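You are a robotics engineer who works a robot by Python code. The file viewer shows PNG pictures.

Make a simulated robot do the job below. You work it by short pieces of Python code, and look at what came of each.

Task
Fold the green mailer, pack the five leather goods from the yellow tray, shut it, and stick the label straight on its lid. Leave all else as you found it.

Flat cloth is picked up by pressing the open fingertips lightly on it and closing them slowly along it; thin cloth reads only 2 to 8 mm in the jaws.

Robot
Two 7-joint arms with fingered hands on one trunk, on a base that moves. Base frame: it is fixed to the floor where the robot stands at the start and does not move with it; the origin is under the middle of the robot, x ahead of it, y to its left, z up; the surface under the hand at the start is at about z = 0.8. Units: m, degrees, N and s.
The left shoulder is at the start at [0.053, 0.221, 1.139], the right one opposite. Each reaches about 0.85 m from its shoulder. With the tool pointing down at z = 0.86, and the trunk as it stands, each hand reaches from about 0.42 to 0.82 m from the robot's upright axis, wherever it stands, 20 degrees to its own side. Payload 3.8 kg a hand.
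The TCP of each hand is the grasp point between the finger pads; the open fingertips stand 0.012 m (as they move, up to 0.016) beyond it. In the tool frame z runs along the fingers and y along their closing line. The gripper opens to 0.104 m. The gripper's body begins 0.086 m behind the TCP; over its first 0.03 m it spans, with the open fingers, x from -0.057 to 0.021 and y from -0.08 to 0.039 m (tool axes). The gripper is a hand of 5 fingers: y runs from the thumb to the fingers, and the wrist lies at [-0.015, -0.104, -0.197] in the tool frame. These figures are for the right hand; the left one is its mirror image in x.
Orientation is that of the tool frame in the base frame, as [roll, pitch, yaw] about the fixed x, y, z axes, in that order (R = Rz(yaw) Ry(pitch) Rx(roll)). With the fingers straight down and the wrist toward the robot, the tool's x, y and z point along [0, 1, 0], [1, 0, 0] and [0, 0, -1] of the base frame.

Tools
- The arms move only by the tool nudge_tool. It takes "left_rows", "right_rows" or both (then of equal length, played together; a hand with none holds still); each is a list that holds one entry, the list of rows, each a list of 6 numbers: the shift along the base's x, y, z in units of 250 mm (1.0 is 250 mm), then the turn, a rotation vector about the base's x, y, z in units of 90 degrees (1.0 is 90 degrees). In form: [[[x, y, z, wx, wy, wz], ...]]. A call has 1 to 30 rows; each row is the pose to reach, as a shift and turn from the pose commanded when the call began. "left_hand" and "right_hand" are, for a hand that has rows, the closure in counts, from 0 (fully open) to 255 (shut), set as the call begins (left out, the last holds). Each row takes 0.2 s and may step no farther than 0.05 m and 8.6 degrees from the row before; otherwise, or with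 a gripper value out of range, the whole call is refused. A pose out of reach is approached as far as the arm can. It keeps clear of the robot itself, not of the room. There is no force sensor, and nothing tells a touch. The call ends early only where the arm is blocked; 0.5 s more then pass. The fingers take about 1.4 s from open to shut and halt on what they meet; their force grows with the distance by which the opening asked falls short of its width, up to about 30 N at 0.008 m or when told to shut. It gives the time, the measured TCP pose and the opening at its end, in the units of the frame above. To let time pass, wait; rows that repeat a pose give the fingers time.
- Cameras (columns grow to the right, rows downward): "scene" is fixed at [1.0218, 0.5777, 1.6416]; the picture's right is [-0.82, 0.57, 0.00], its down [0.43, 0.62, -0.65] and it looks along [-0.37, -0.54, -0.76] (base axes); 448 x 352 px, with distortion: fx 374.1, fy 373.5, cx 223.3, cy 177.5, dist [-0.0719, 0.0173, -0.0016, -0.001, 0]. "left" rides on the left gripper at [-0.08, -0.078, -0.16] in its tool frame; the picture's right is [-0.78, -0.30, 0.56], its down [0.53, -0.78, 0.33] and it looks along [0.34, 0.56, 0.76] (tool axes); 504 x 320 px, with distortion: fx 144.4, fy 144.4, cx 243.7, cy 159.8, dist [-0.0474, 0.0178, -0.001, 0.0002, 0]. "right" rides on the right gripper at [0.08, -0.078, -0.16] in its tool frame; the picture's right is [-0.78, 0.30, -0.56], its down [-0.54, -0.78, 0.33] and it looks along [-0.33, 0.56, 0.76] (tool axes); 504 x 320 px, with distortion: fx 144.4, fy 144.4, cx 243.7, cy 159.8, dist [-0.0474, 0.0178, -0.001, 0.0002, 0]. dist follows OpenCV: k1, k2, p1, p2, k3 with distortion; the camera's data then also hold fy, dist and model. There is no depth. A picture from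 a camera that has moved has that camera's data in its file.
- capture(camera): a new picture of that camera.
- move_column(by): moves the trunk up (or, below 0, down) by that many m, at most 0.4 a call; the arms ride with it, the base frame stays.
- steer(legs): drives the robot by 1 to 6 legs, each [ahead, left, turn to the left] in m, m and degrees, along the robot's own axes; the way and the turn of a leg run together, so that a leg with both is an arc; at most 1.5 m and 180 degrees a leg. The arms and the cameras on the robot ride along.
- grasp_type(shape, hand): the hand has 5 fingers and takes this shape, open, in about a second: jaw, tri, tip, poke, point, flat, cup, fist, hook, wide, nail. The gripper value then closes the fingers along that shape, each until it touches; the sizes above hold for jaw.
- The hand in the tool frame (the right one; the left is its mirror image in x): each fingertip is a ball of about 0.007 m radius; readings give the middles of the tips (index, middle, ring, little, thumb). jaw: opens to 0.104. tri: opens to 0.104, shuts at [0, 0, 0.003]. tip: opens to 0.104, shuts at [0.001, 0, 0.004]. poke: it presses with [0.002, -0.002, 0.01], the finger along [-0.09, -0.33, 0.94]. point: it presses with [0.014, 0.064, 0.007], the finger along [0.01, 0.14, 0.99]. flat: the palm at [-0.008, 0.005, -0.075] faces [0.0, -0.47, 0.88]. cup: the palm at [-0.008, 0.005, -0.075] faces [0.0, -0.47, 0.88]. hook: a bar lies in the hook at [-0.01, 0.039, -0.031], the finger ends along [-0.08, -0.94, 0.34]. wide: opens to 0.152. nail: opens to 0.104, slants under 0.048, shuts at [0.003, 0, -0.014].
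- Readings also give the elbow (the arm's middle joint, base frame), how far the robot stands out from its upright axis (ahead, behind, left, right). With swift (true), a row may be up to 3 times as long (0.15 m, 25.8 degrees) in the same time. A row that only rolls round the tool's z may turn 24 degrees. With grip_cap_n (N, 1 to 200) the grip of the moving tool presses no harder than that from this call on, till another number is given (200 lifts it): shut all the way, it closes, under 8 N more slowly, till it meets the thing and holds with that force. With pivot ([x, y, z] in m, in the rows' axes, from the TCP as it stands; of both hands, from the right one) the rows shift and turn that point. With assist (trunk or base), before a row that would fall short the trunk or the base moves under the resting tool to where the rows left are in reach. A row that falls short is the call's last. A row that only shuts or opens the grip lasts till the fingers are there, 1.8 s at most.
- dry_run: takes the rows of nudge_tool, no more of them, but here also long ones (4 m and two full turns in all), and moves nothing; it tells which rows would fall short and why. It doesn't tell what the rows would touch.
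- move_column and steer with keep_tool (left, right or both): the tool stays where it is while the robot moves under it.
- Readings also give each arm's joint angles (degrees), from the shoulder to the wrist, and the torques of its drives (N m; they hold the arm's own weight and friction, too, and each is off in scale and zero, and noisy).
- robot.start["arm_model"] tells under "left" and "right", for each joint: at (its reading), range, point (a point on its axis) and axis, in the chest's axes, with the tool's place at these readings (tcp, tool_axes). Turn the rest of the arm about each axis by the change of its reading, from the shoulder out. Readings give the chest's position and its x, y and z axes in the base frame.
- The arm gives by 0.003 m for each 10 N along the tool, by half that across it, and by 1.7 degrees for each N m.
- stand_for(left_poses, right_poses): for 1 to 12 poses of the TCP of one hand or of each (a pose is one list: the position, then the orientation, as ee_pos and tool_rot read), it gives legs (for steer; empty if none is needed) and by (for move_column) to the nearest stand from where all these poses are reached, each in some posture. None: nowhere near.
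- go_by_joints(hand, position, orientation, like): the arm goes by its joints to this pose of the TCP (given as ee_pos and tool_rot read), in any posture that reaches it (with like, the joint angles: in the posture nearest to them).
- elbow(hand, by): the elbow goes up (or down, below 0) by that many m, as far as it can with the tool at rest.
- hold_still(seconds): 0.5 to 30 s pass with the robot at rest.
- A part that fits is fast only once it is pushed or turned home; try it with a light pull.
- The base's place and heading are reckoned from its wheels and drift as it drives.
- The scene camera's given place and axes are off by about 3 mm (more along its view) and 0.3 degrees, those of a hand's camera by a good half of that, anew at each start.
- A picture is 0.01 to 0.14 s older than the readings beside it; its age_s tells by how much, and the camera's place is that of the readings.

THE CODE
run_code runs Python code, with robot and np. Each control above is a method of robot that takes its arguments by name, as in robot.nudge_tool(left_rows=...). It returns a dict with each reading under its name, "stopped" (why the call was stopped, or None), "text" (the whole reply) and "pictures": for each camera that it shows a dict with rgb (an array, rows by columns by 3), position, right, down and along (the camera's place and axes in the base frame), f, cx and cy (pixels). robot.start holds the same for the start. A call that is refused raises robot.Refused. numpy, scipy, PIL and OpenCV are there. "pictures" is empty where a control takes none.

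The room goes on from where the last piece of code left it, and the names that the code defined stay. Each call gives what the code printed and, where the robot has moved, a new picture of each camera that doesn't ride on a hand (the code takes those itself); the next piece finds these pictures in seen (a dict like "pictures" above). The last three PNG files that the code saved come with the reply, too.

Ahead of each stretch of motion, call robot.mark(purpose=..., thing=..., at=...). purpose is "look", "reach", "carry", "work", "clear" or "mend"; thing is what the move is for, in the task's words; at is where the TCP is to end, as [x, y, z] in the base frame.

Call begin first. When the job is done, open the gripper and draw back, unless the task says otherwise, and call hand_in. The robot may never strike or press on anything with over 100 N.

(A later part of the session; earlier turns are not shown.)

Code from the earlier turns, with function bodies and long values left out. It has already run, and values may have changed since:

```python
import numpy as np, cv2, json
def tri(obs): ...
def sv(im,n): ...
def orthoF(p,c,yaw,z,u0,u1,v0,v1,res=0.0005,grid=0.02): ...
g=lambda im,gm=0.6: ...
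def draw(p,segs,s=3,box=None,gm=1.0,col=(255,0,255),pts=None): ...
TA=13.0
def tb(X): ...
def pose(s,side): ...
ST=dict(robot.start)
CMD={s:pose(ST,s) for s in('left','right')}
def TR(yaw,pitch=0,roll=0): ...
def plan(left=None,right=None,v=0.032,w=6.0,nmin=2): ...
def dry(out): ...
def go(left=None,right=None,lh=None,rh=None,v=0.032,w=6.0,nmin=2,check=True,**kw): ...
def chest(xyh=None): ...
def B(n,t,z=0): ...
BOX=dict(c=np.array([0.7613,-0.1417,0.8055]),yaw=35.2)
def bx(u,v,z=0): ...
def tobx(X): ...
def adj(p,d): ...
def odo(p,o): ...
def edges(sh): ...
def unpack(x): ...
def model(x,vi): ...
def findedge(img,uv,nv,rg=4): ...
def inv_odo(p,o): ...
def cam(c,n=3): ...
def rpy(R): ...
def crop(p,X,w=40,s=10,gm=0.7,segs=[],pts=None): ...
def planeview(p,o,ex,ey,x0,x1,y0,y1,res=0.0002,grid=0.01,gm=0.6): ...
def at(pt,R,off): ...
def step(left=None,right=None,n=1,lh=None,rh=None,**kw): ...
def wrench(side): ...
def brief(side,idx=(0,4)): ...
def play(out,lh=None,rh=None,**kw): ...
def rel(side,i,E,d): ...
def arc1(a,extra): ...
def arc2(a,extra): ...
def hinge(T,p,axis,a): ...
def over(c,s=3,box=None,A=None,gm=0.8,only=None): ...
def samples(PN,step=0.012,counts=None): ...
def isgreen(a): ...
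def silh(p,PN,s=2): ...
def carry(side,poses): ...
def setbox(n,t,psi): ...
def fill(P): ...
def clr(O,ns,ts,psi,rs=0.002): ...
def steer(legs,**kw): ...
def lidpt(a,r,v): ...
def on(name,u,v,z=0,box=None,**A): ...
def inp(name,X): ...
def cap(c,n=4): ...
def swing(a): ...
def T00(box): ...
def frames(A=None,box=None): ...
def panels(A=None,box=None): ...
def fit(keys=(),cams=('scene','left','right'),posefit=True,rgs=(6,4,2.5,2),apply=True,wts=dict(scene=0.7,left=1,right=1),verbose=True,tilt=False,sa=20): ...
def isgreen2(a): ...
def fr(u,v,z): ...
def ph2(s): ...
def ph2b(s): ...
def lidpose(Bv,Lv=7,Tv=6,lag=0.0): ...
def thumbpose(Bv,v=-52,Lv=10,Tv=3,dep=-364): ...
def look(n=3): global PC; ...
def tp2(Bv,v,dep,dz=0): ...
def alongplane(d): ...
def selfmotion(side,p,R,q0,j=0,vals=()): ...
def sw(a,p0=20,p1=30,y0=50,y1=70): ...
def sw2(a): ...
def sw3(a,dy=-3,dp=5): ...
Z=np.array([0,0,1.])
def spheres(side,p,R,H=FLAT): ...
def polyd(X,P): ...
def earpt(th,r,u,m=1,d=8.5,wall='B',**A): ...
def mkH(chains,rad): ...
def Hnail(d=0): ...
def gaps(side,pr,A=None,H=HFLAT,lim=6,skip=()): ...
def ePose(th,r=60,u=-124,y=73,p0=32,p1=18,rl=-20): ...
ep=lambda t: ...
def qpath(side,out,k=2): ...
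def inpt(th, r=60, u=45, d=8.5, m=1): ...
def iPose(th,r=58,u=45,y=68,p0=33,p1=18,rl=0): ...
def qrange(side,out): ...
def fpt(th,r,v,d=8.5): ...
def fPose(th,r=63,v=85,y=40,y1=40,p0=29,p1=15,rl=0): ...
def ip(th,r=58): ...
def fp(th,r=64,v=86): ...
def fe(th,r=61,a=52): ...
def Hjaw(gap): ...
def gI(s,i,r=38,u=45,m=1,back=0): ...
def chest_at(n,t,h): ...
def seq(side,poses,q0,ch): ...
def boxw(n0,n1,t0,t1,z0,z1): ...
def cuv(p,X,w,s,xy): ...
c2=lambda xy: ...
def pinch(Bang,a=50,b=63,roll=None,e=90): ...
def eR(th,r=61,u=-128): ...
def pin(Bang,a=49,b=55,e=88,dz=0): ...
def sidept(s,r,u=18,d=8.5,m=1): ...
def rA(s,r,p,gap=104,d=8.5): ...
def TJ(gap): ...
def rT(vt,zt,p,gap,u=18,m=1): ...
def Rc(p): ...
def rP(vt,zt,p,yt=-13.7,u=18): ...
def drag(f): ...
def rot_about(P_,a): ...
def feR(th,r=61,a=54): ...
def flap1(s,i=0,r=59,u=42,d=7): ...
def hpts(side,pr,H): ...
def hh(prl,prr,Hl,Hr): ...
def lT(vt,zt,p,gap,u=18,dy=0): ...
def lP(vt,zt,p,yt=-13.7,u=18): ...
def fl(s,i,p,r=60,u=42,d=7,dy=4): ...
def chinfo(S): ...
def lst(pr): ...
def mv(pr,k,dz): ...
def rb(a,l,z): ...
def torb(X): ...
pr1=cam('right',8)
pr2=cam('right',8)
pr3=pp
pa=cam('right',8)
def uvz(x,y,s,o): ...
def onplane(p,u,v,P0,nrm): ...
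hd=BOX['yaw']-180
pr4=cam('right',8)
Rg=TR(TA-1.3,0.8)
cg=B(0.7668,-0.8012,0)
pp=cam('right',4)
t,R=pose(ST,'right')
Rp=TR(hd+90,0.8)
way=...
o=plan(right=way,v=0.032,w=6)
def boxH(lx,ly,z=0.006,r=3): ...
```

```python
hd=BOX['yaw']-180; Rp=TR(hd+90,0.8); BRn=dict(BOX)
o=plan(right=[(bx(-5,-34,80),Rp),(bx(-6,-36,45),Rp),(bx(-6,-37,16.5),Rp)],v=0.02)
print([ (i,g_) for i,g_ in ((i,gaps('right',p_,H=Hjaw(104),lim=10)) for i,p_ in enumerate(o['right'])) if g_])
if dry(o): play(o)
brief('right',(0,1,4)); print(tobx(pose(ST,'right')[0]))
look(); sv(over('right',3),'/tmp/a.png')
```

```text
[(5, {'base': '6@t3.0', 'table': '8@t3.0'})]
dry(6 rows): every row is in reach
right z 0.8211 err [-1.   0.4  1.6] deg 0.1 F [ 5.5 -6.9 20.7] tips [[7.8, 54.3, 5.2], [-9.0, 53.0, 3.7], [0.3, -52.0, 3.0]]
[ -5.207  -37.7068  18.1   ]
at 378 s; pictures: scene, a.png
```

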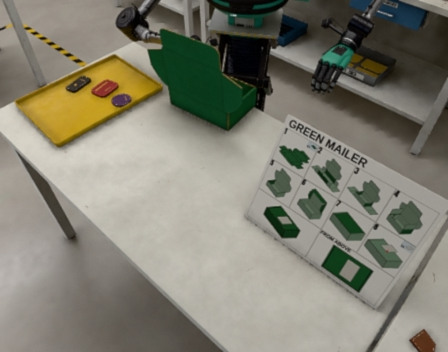

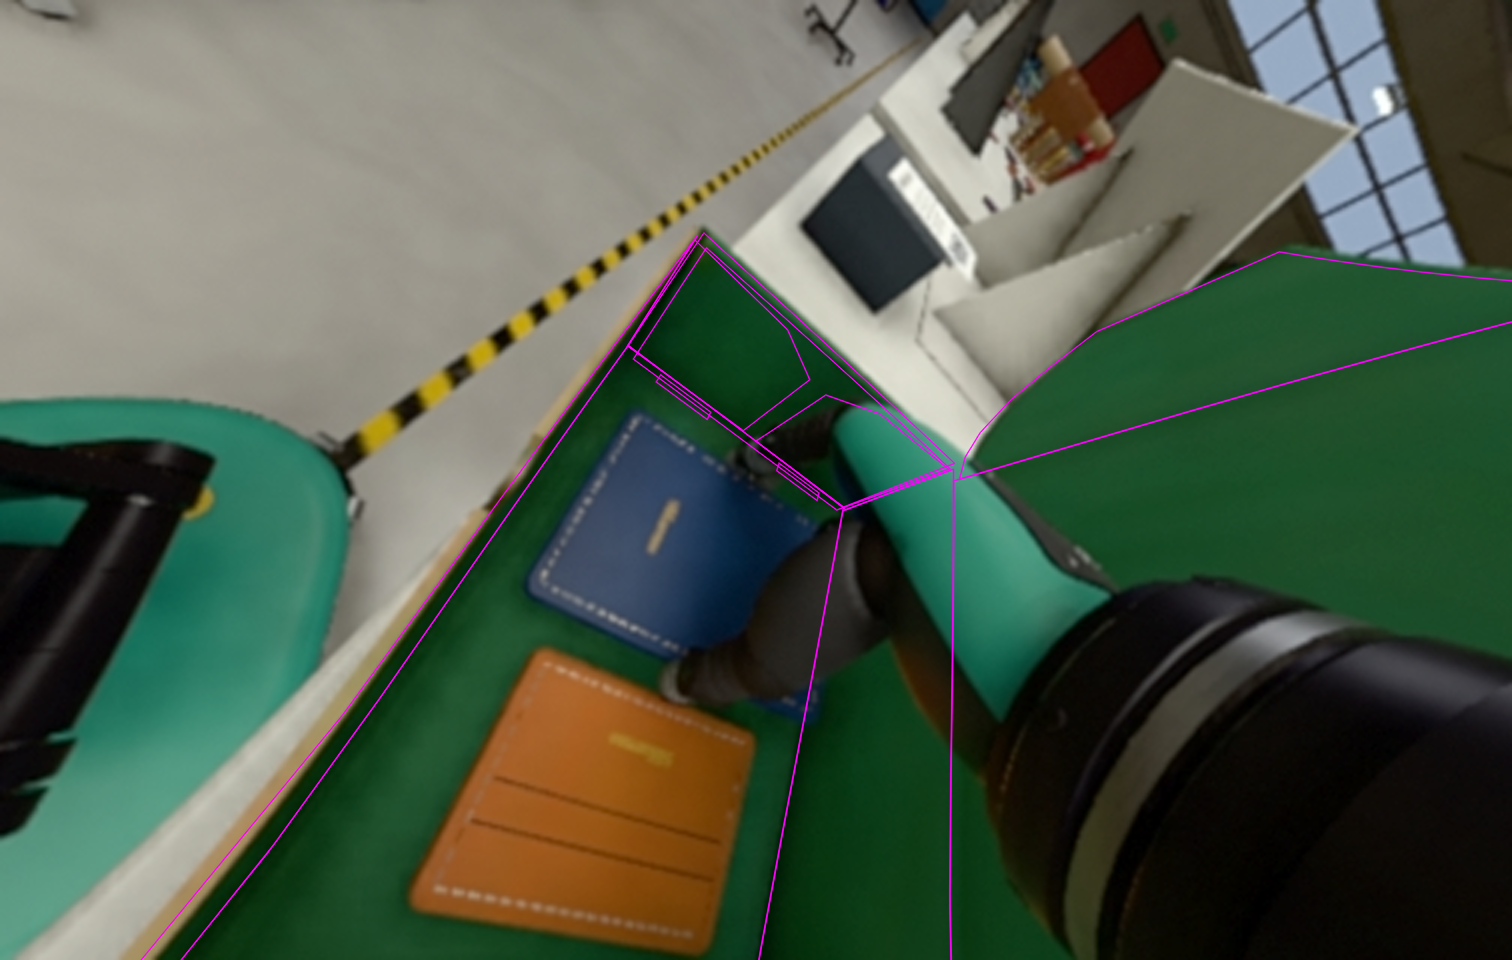

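```python
def t3(*obs): 
    X,e=tri([(p_,*uvz(a,b,3,(0,0))) for p_,a,b in obs]); return tb(X).round(4),e
print('zip near',t3((pr1,198,813),(pr3,673,772),(pa,780,803)))
print('zip far',t3((pr1,405,778),(pr3,778,772),(pa,860,799),(pr4,438,878)))
rows=[]
for z in (0.812,0.820):
    row=[]
    for pp in (pr1,pr2,pr3,pa):
        q=dict(pp); q['rgb']=g(pp['rgb'],0.8)
        row.append(orthoF(q,(0,0),TA,z,0.50,0.70,-0.92,-0.60,res=0.0005,grid=0.02))
    rows.append(np.vstack(row))
sv(np.hstack(rows),'/tmp/a.png')
```

```text
zip near (array([ 0.5445, -0.7839,  0.8151]), [0.0006, 0.0014, 0.001])
zip far (array([ 0.609 , -0.7692,  0.8167]), [0.0009, 0.0005, 0.0004, 0.0006])
at 378 s; pictures: a.png
```

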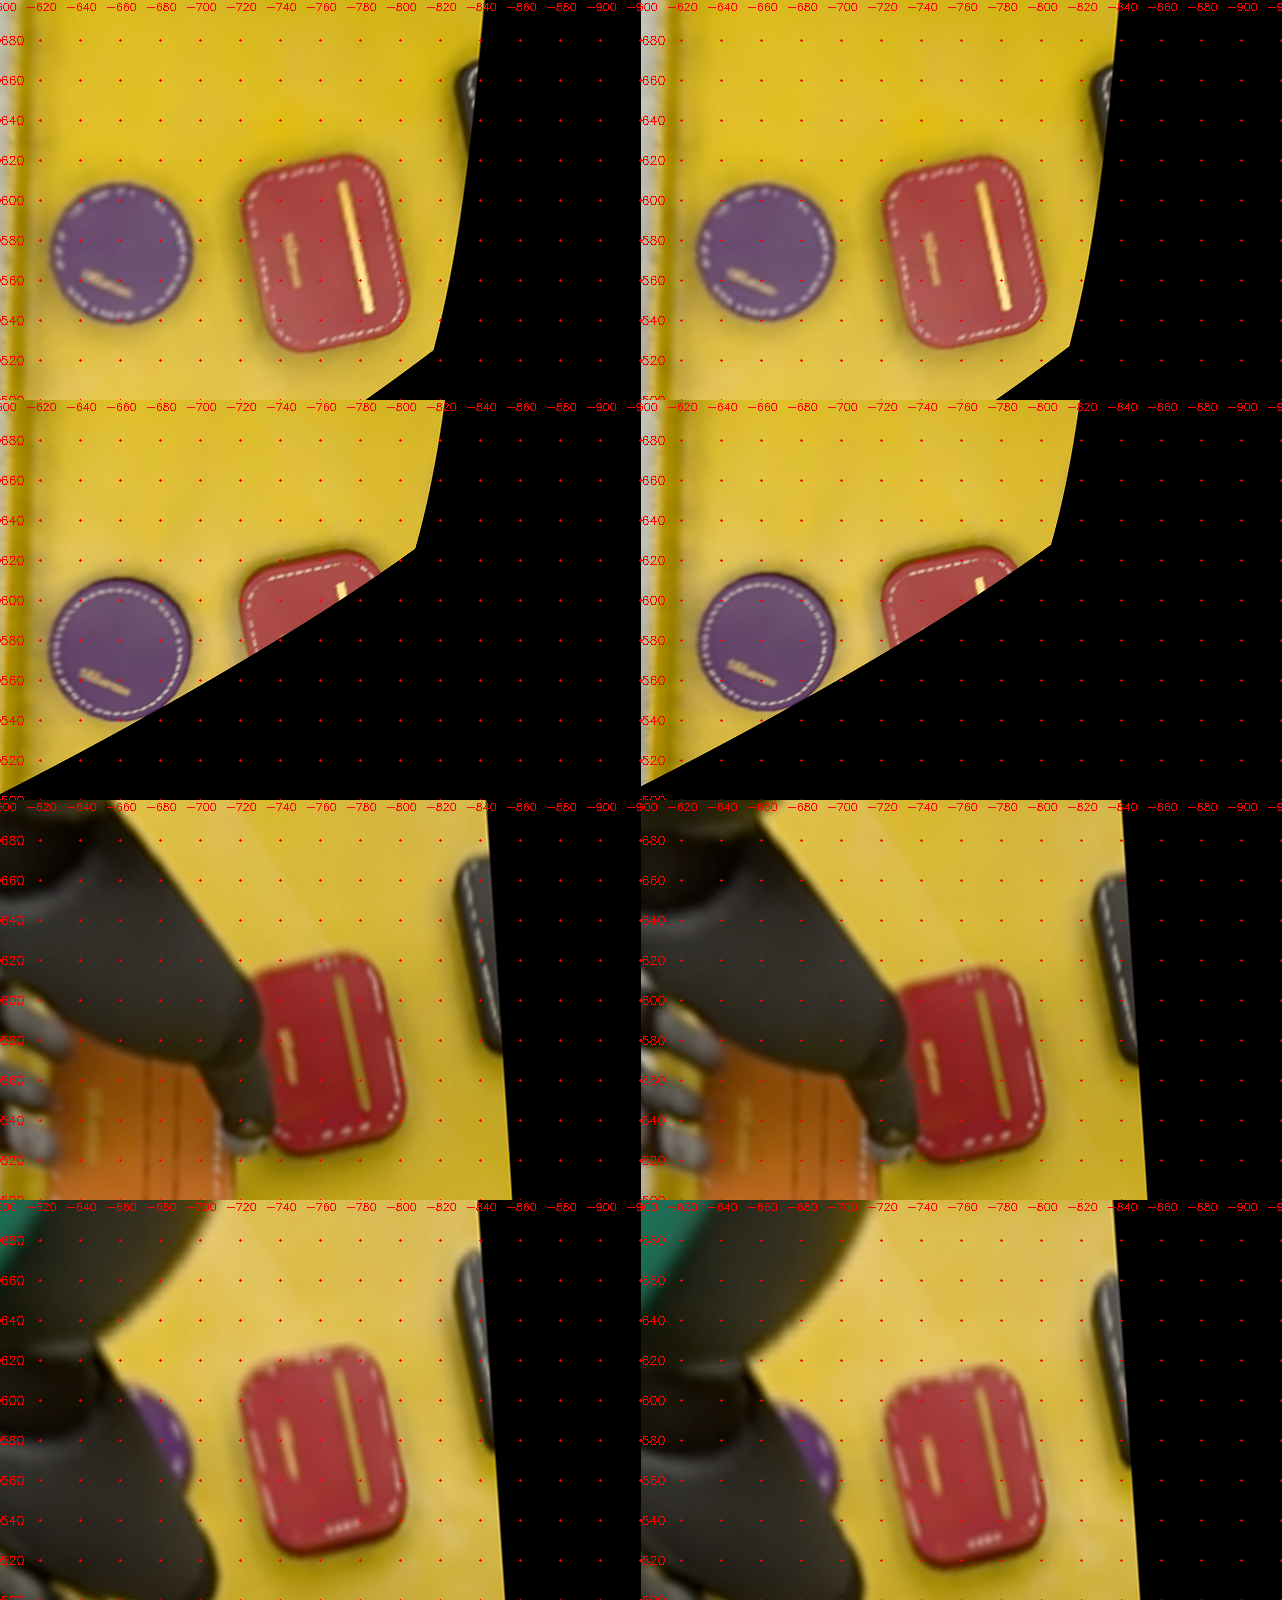

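```python
robot.mark(purpose='clear',thing='blue passport holder',at=list(map(float,bx(0,0,102))))
step(right=(0,0,0),n=2,rh=0)
brief('right',(0,1,4))
o=plan(right=[(bx(-5,-33,60),Rp),(bx(-3,-15,98),Rp),(bx(0,60,106),Rp)],v=0.034); play(o)
look(); fit([],cams=('right',),rgs=(6,4,3,2))
sv(draw(PC['right'],[],3,None,0.8),'/tmp/a.png')
Rg=TR(TA+102,0.8); cg=B(0.574,-0.762,0)
way=[(bx(-2,190,106),Rp),(bx(-30,275,98),TR(TA+100,0.8)),(B(0.53,-0.755,0.875),Rg),(cg+Z*0.852,Rg)]
o=plan(right=way,v=0.04,w=7.5)
print([ (i,g_) for i,g_ in ((i,gaps('right',p_,H=Hjaw(104),lim=14)) for i,p_ in enumerate(o['right'])) if g_]); print(qrange('right',o))
robot.mark(purpose='reach',thing='red pouch',at=list(map(float,cg+Z*0.815)))
if dry(o): play(o,rh=int(255*(1-88/104)))
brief('right',(0,1,4))
pr6=cam('right',8); t,R=pose(ST,'right'); print([tb(t+R@np.array(x)).round(4) for x in ST['right_fingertips']])
q=dict(pr6); q['rgb']=g(pr6['rgb'],0.8)
sv(orthoF(q,(0,0),TA,0.815,0.48,0.70,-0.92,-0.60,res=0.0004,grid=0.02),'/tmp/c.png')
```

```text
right z 0.8189 err [-1.4 -1.8 -0.6] deg 0.0 F [ 6.  -8.8 24.6] tips [[8.8, 58.9, 3.0], [-8.8, 59.1, 3.9], [0.2, -59.8, 0.6]]
fit tbl [ 0.3645 -0.4104  0.803 ] psi 187.28 pitch 0.0 roll 0.0 {} n [154] med px 0.55
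[(11, {'tray': '11@t3.0'})]
min [ 45.  67. -64.  87.  81. -68. -88.] max [ 55. 111. -43. 138. 135. -44.  -9.] step 14 err 0.0
dry(12 rows): every row is in reach
right z 0.8540 err [ 0.1 -3.7  2. ] deg 0.4 F [ -1.1 -10.4  27.8] tips [[8.0, 51.4, 3.3], [-9.6, 51.5, 4.0], [-0.5, -51.6, 3.1]]
[array([ 0.5548, -0.7169,  0.8516]), array([ 0.572 , -0.7132,  0.8508]), array([ 0.6003, -0.7684,  0.9102]), array([ 0.6119, -0.7673,  0.9143]), array([ 0.5844, -0.8159,  0.85  ])]
at 385 s; pictures: scene, a.png, c.png
```

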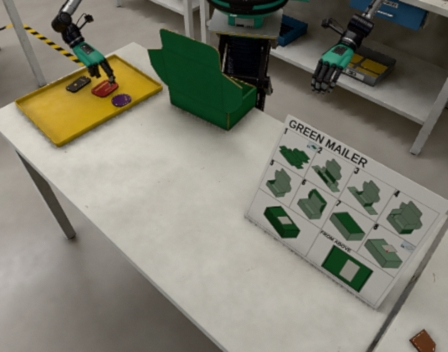

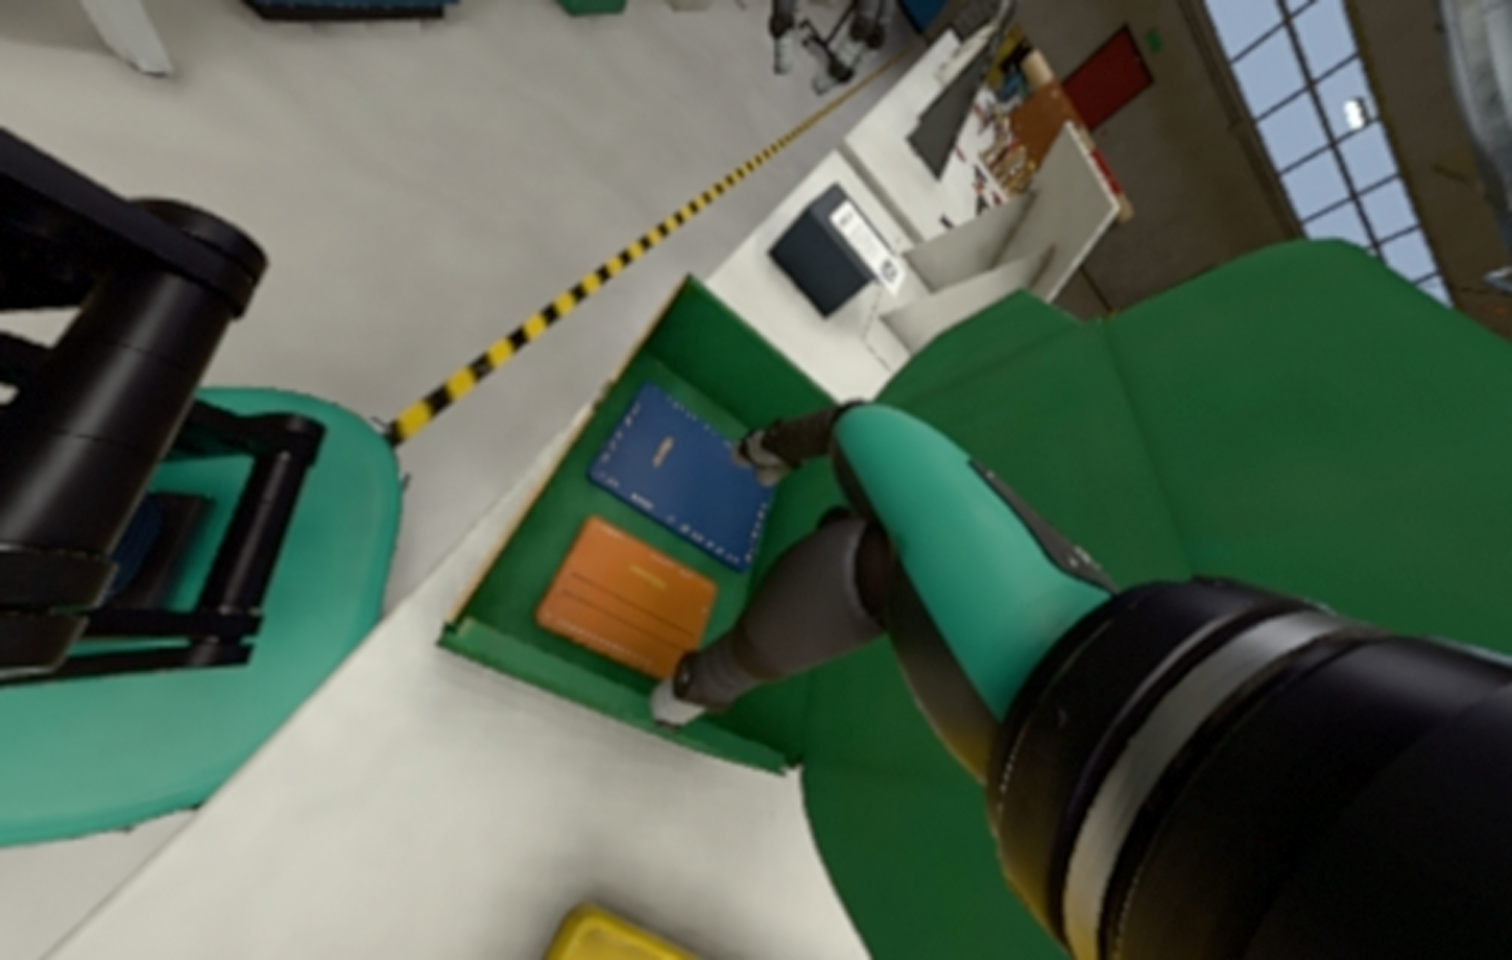

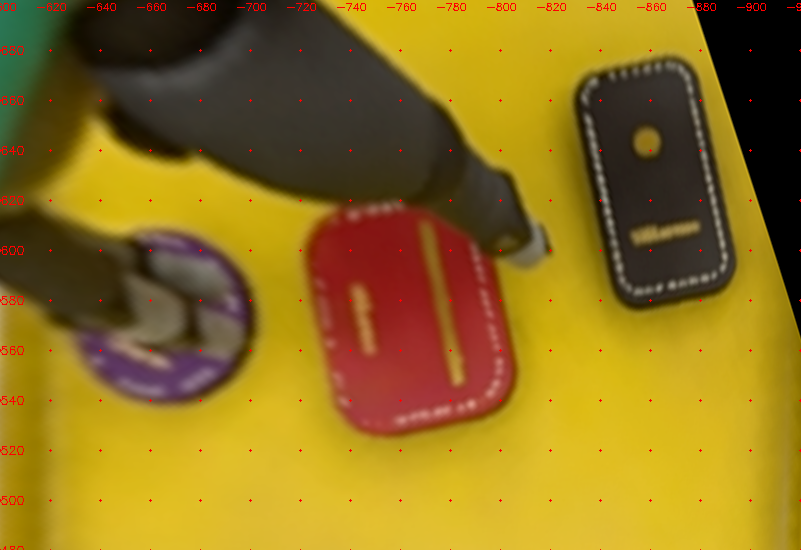

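```python
cg=B(0.575,-0.761,0)
go(right=[(cg+Z*0.8135,Rg)],v=0.014,nmin=3,check=False)
brief('right',(0,1,4))
step(right=(0,0,0),n=3,rh=255,grip_cap_n=14)
brief('right',(0,1,4))
robot.mark(purpose='carry',thing='red pouch',at=list(map(float,bx(-12,-42,22))))
go(right=[(CMD['right'][0]+Z*0.02,Rg),(B(0.565,-0.758,0.852),Rg)],v=0.016,check=False)
brief('right',(0,1,4))
pp=cam('right',4); t,R=pose(ST,'right')
sv(planeview(pp,t+R[:,2]*0.000,-R[:,0],R[:,1],-0.09,0.09,-0.07,0.07,res=0.0002,grid=0.01,gm=0.8),'/tmp/a.png')
```

```text
right z 0.8153 err [-0.6 -2.7  1.8] deg 0.4 F [ -0.5 -11.2  25.7] tips [[8.0, 51.4, 3.3], [-9.6, 51.5, 4.0], [0.4, -53.2, 2.4]]
right z 0.8157 err [-0.5 -2.9  2.2] deg 0.2 F [ -0.7 -11.3  25.6] tips [[7.9, 38.9, 4.2], [-9.6, 39.7, 4.1], [-0.5, -47.1, 2.8]]
right z 0.8530 err [-0. -1.  1.] deg 0.2 F [ -2.1 -11.3  28.6] tips [[7.9, 38.9, 4.2], [-9.6, 39.7, 4.1], [0.2, -43.5, 3.3]]
at 388 s; pictures: scene, a.png
```

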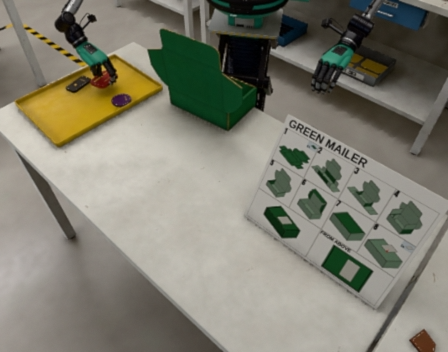

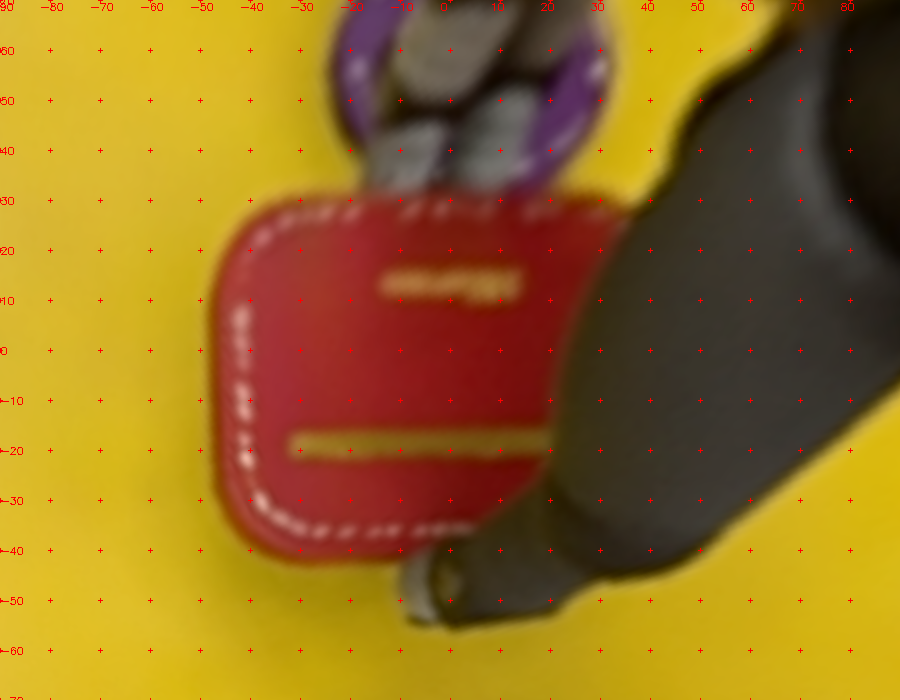

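```python
BOX.update(BRn); hd=BOX['yaw']-180; Rp=TR(hd+90,0.8)
way=[(B(0.48,-0.73,0.885),TR(TA+100,0.8)),(bx(-10,255,103),Rp),(bx(-1,190,106),Rp),(bx(0,80,106),Rp),(bx(-5,-25,98),Rp),(bx(-8,-40,60),Rp),(bx(-8,-41,22),Rp)]
o=plan(right=way,v=0.034,w=6)
print([ (i,g_) for i,g_ in ((i,gaps('right',p_,H=Hjaw(86),lim=10)) for i,p_ in enumerate(o['right'])) if g_]); print(qrange('right',o))
if dry(o): play(o)
brief('right',(0,1,4)); print(tobx(pose(ST,'right')[0]))
look(); sv(over('right',3),'/tmp/a.png')
```

```text
[]
min [ 43.  41. -62.  95.  62. -69. -87.] max [ 60. 114. -43. 138. 137. -42.  -1.] step 13 err 0.0
dry(18 rows): every row is in reach
right z 0.8244 err [-0.2 -0.9 -0.6] deg 0.1 F [ 5.9 -9.3 24.5] tips [[8.2, 39.0, 3.7], [-9.6, 39.7, 4.1], [0.2, -43.5, 3.3]]
[ -7.5442 -40.2499  21.4   ]
at 392 s; pictures: scene, a.png
```

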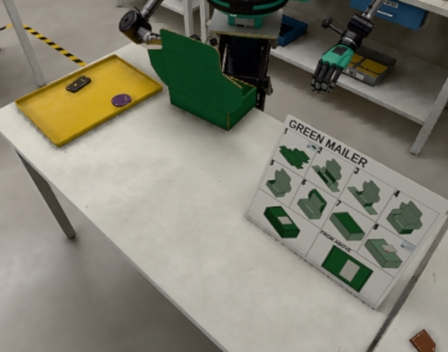

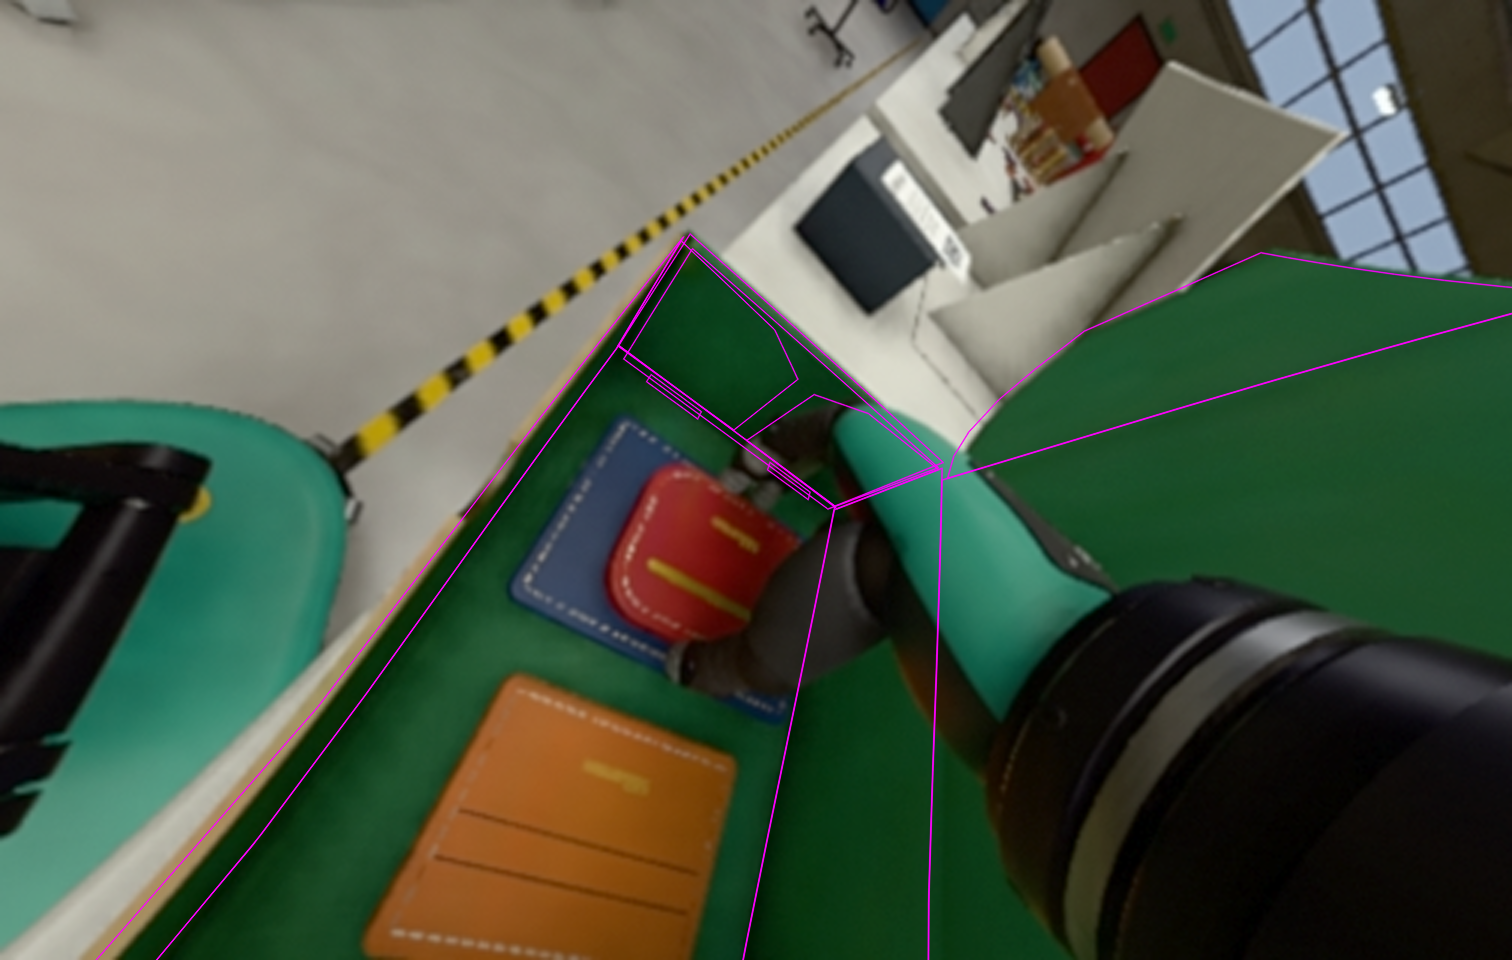

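```python
robot.mark(purpose='clear',thing='red pouch',at=list(map(float,bx(0,0,102))))
step(right=(0,0,0),n=2,rh=int(255*(1-84/104)))
brief('right',(0,1,4))
o=plan(right=[(bx(-6,-37,62),Rp),(bx(-3,-15,98),Rp),(bx(0,60,106),Rp)],v=0.034); play(o)
sv(draw(cam('right',2),[],2,None,0.8),'/tmp/a.png')
Rg=TR(TA+102.5,0.8); cg=B(0.627,-0.8605,0)
way=[(bx(-2,190,106),Rp),(bx(-30,275,100),TR(TA+100,0.8)),(B(0.56,-0.81,0.88),Rg),(cg+Z*0.852,Rg)]
o=plan(right=way,v=0.04,w=7.5)
print([ (i,g_) for i,g_ in ((i,gaps('right',p_,H=Hjaw(84),lim=10)) for i,p_ in enumerate(o['right'])) if g_]); print(qrange('right',o))
robot.mark(purpose='reach',thing='black key case',at=list(map(float,cg+Z*0.815)))
if dry(o): play(o,rh=int(255*(1-62/104)))
brief('right',(0,1,4))
pr7=cam('right',8); t,R=pose(ST,'right'); print([tb(t+R@np.array(x)).round(4) for x in ST['right_fingertips']])
q=dict(pr7); q['rgb']=g(pr7['rgb'],0.8)
sv(orthoF(q,(0,0),TA,0.815,0.50,0.72,-0.96,-0.60,res=0.0004,grid=0.02),'/tmp/c.png')
```

```text
right z 0.8247 err [-0.1 -1.  -0.3] deg 0.1 F [ 5.7 -8.1 24. ] tips [[9.3, 49.0, 4.0], [-8.8, 49.1, 4.4], [0.1, -50.4, 2.8]]
[]
min [  39.   64.  -62.   57.   80.  -86. -103.] max [ 56. 112. -36. 138. 139. -43.  -9.] step 15 err 0.0
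dry(14 rows): every row is in reach
right z 0.8519 err [ 1.3 -2.7 -0.1] deg 0.2 F [-1.  -9.  27.8] tips [[8.3, 39.8, 3.6], [-8.6, 38.8, 4.1], [-0.2, -38.7, 2.5]]
[array([ 0.6109, -0.8263,  0.849 ]), array([ 0.6276, -0.8236,  0.8485]), array([ 0.6537, -0.8663,  0.9068]), array([ 0.6653, -0.8643,  0.9134]), array([ 0.6363, -0.9011,  0.8487])]
at 399 s; pictures: scene, a.png, c.png
```

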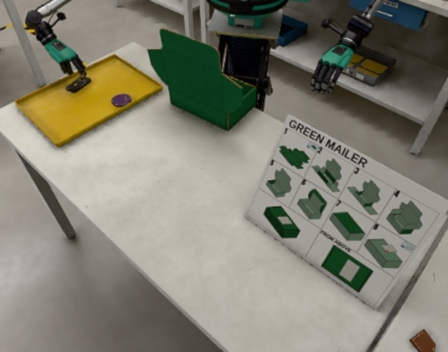

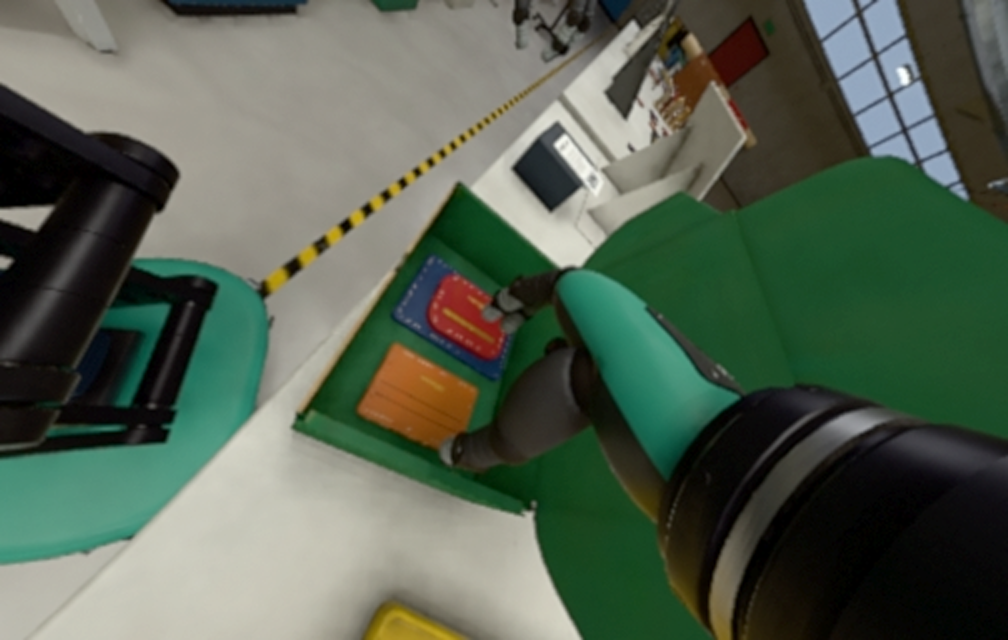

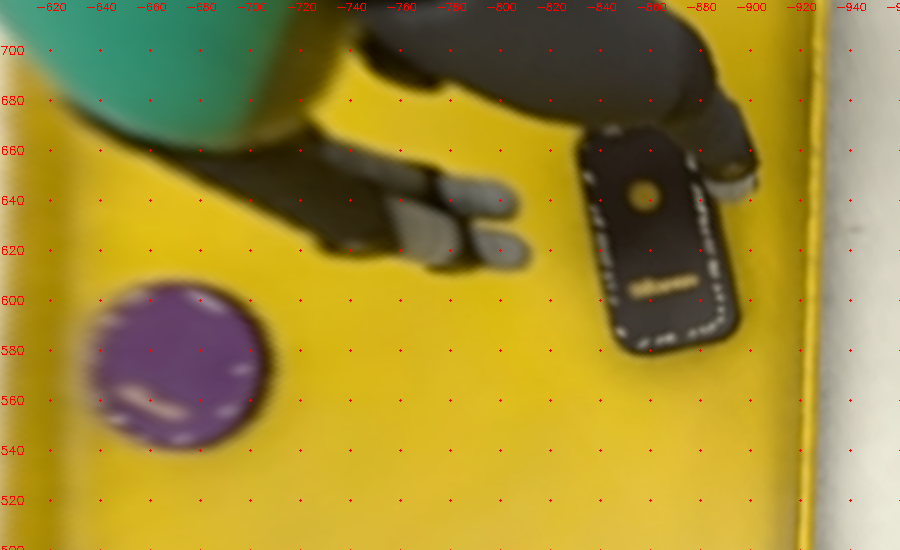

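```python
go(right=[(cg+Z*0.8135,Rg)],v=0.014,nmin=3,check=False)
brief('right',(0,1,4))
step(right=(0,0,0),n=3,rh=255,grip_cap_n=14)
brief('right',(0,1,4))
robot.mark(purpose='carry',thing='black key case',at=list(map(float,bx(-2,54,19))))
go(right=[(CMD['right'][0]+Z*0.02,Rg),(B(0.615,-0.85,0.852),Rg)],v=0.016,check=False)
brief('right',(0,1,4))
pp=cam('right',4); t,R=pose(ST,'right')
sv(planeview(pp,t+R[:,2]*0.000,-R[:,0],R[:,1],-0.09,0.09,-0.07,0.07,res=0.0002,grid=0.01,gm=0.8),'/tmp/a.png')
```

```text
right z 0.8169 err [-0.6 -1.6  3.4] deg 0.4 F [-0.9 -8.6 23.2] tips [[8.3, 39.8, 3.6], [-8.6, 38.8, 4.1], [0.1, -39.8, 3.3]]
right z 0.8156 err [-1.2 -1.6  2.1] deg 0.5 F [ 0.2 -7.5 21.2] tips [[8.4, 26.4, 5.1], [-8.8, 25.8, 3.3], [-0.1, -37.5, 3.7]]
right z 0.8523 err [-0.7 -2.1  0.3] deg 0.2 F [-1.3 -9.5 27. ] tips [[8.6, 26.2, 4.3], [-7.8, 25.3, 3.2], [0.1, -34.7, 2.8]]
at 403 s; pictures: scene, a.png
```

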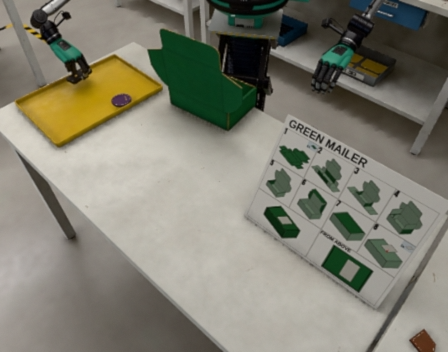

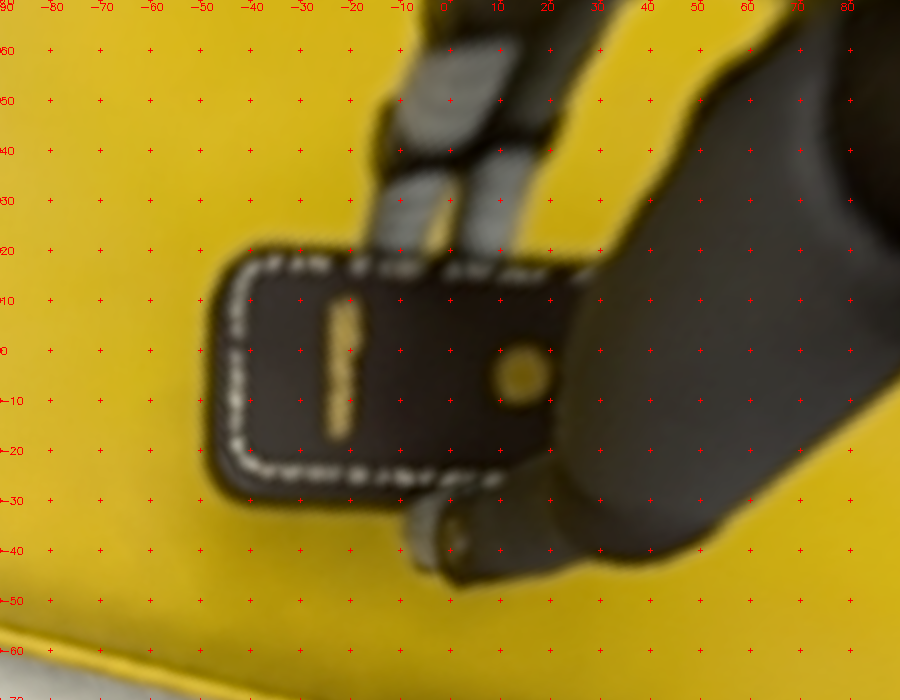

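```python
way=[(B(0.50,-0.765,0.885),TR(TA+100,0.8)),(bx(-12,258,103),Rp),(bx(-1,190,106),Rp),(bx(0,110,105),Rp),(bx(0,55,92),Rp),(bx(0,48,55),Rp),(bx(0,48,19),Rp)]
o=plan(right=way,v=0.034,w=6)
print([ (i,g_) for i,g_ in ((i,gaps('right',p_,H=Hjaw(66),lim=10)) for i,p_ in enumerate(o['right'])) if g_]); print(qrange('right',o))
if dry(o): play(o)
brief('right',(0,1,4)); print(tobx(pose(ST,'right')[0]))
look(); sv(over('right',3),'/tmp/a.png')
```

```text
[(17, {'base': '8@m3.0'})]
min [ 32.  56. -60.  71.  67. -79. -99.] max [ 47. 117. -32. 138. 142. -39.  -8.] step 14 err 0.0
dry(18 rows): every row is in reach
right z 0.8231 err [ 0.8 -1.6  1.1] deg 0.2 F [  6.4 -15.5  23.2] tips [[8.6, 26.2, 4.3], [-7.8, 25.3, 3.2], [0.1, -34.7, 2.8]]
[-0.1928 49.7652 20.1   ]
at 407 s; pictures: scene, a.png
```

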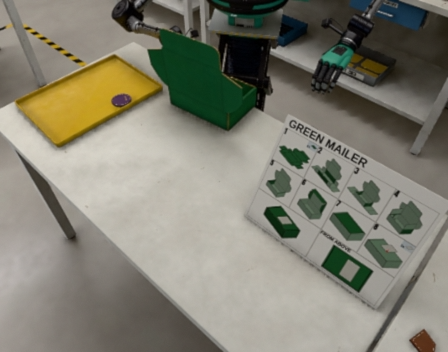

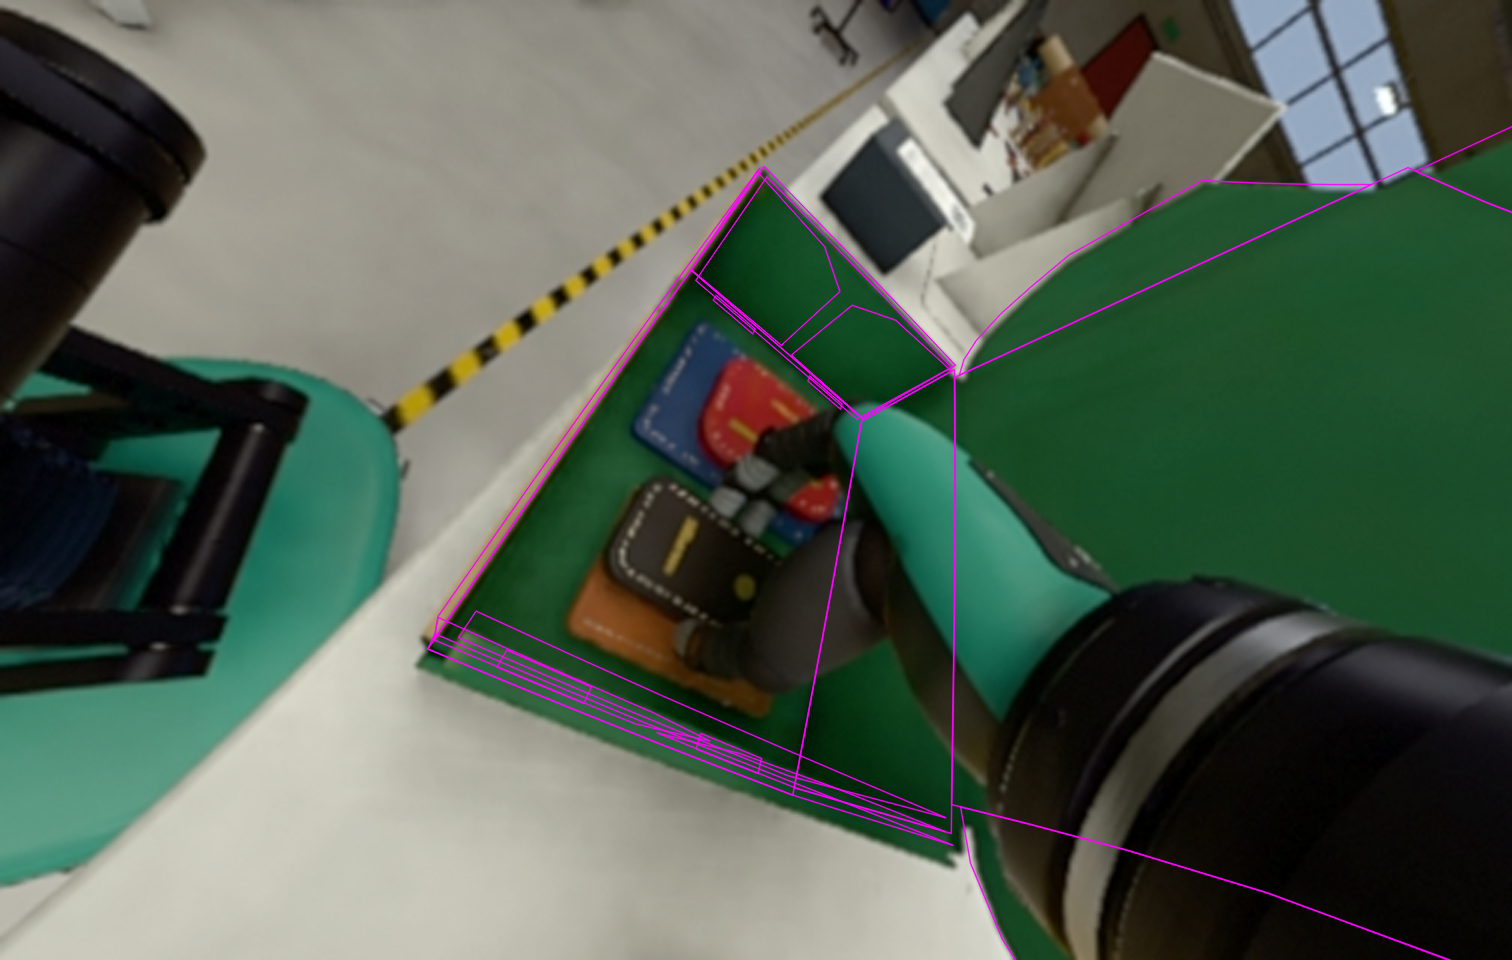

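```python
q=dict(pr1); q['rgb']=g(pr1['rgb'],0.8)
a=orthoF(q,(0,0),TA,0.805,0.50,0.66,-0.72,-0.58,res=0.00025,grid=0.01)
q=dict(pr2); q['rgb']=g(pr2['rgb'],0.8)
b=orthoF(q,(0,0),TA,0.805,0.50,0.66,-0.72,-0.58,res=0.00025,grid=0.01)
sv(np.hstack([a,b]),'/tmp/a.png')
cg=B(0.574,-0.661,0)
for hh_,way in ((150,[(bx(0,60,100),Rp),(bx(-2,190,106),Rp),(bx(-30,270,100),TR(TA+112,0.8)),(B(0.52,-0.69,0.875),TR(TA+138,0.8)),(cg+Z*0.85,TR(TA+150,0.8)),(cg+Z*0.814,TR(TA+150,0.8))]),
                (33,[(bx(0,60,100),Rp),(bx(-2,190,106),Rp),(bx(-30,275,100),TR(TA+85,0.8)),(B(0.53,-0.70,0.875),TR(TA+50,0.8)),(cg+Z*0.85,TR(TA+33,0.8)),(cg+Z*0.814,TR(TA+33,0.8))])):
    o=plan(right=way,v=0.04,w=7.5)
    print([ (i,g_) for i,g_ in ((i,{k:v for k,v in gaps('right',p_,H=Hjaw(82),lim=40).items() if k in('wL','L','T')}) for i,p_ in enumerate(o['right'])) if g_ and i>6]); print(qrange('right',o)); dry(o)
```

```text
[(7, {'wL': '39@l1.5'}), (8, {'wL': '37@l1.5'})]
min [  22.   52.  -50.   67.   67. -104. -112.] max [ 60. 108. -19. 137. 134. -41. -10.] step 23 err 0.0
dry(15 rows): every row is in reach
[]
min [ 12.  52. -55. 118.  52. -73. -54.] max [ 44. 124. -20. 138. 130.  -9.  46.] step 41 err 0.0
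dry(17 rows): every row is in reach
at 407 s; pictures: scene, a.png
```

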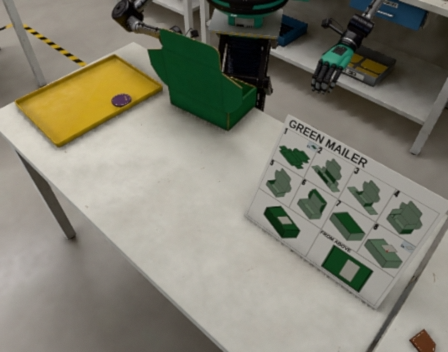

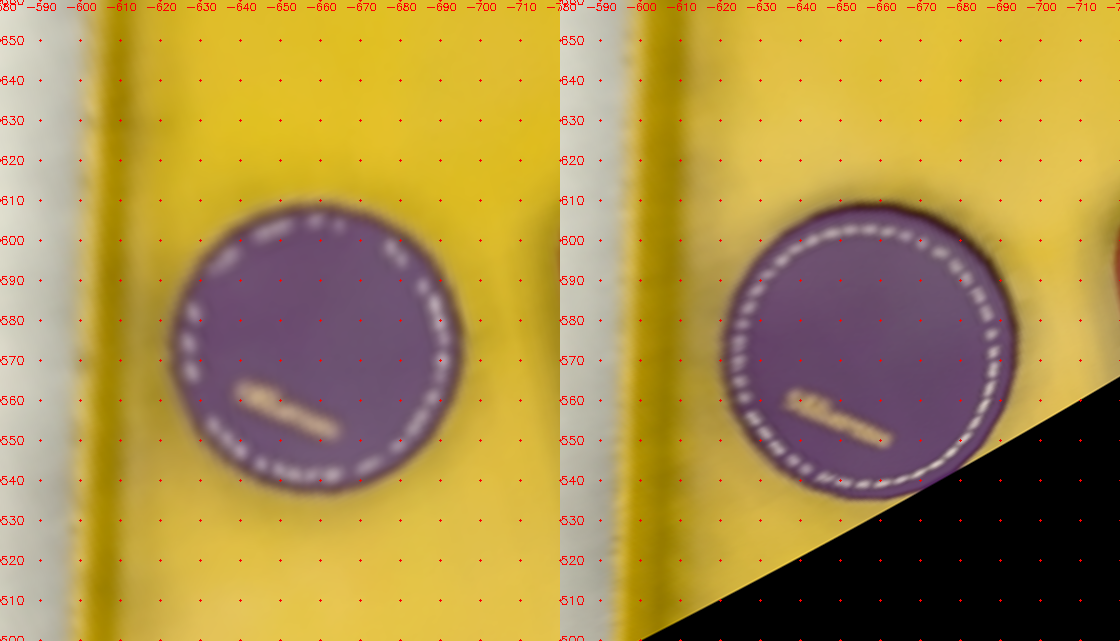

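```python
robot.mark(purpose='clear',thing='black key case',at=list(map(float,bx(0,70,100))))
step(right=(0,0,0),n=2,rh=int(255*(1-62/104)))
brief('right',(0,1,4))
o=plan(right=[(bx(0,48,62),Rp),(bx(0,62,96),Rp),(bx(-1,120,106),Rp)],v=0.034); play(o)
sv(draw(cam('right',2),[],2,None,0.8),'/tmp/a.png')
Rg=TR(TA+145,0.8); cg=B(0.574,-0.6605,0)
way=[(bx(-2,195,106),TR(hd+93,0.8)),(bx(-30,270,100),TR(TA+112,0.8)),(B(0.52,-0.685,0.875),TR(TA+135,0.8)),(cg+Z*0.85,Rg)]
o=plan(right=way,v=0.04,w=7.5)
robot.mark(purpose='reach',thing='purple round piece',at=list(map(float,cg+Z*0.815)))
if dry(o): play(o,rh=int(255*(1-82/104)))
brief('right',(0,1,4))
pr8=cam('right',8); t,R=pose(ST,'right'); print(tb(t),[tb(t+R@np.array(x)).round(4) for x in ST['right_fingertips']])
q=dict(pr8); q['rgb']=g(pr8['rgb'],0.8)
sv(orthoF(q,(0,0),TA,0.811,0.48,0.66,-0.74,-0.58,res=0.00025,grid=0.01),'/tmp/c.png')
```

```text
right z 0.8235 err [-1.  -3.6  1.5] deg 0.2 F [  5.8 -12.6  24.3] tips [[8.8, 37.6, 4.3], [-8.0, 37.8, 4.0], [-0.3, -41.4, 2.6]]
dry(10 rows): every row is in reach
right z 0.8508 err [ 0.  -1.2  0.8] deg 0.2 F [ 6.2 -5.9 26. ] tips [[9.0, 48.0, 3.8], [-7.9, 47.6, 4.4], [0.1, -49.1, 3.2]]
[ 0.5738 -0.6616  0.8508] [array([ 0.5292, -0.6415,  0.8478]), array([ 0.5392, -0.6279,  0.8472]), array([ 0.5943, -0.6459,  0.9053]), array([ 0.6024, -0.6379,  0.9131]), array([ 0.6139, -0.6898,  0.8467])]
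at 412 s; pictures: scene, a.png, c.png
```

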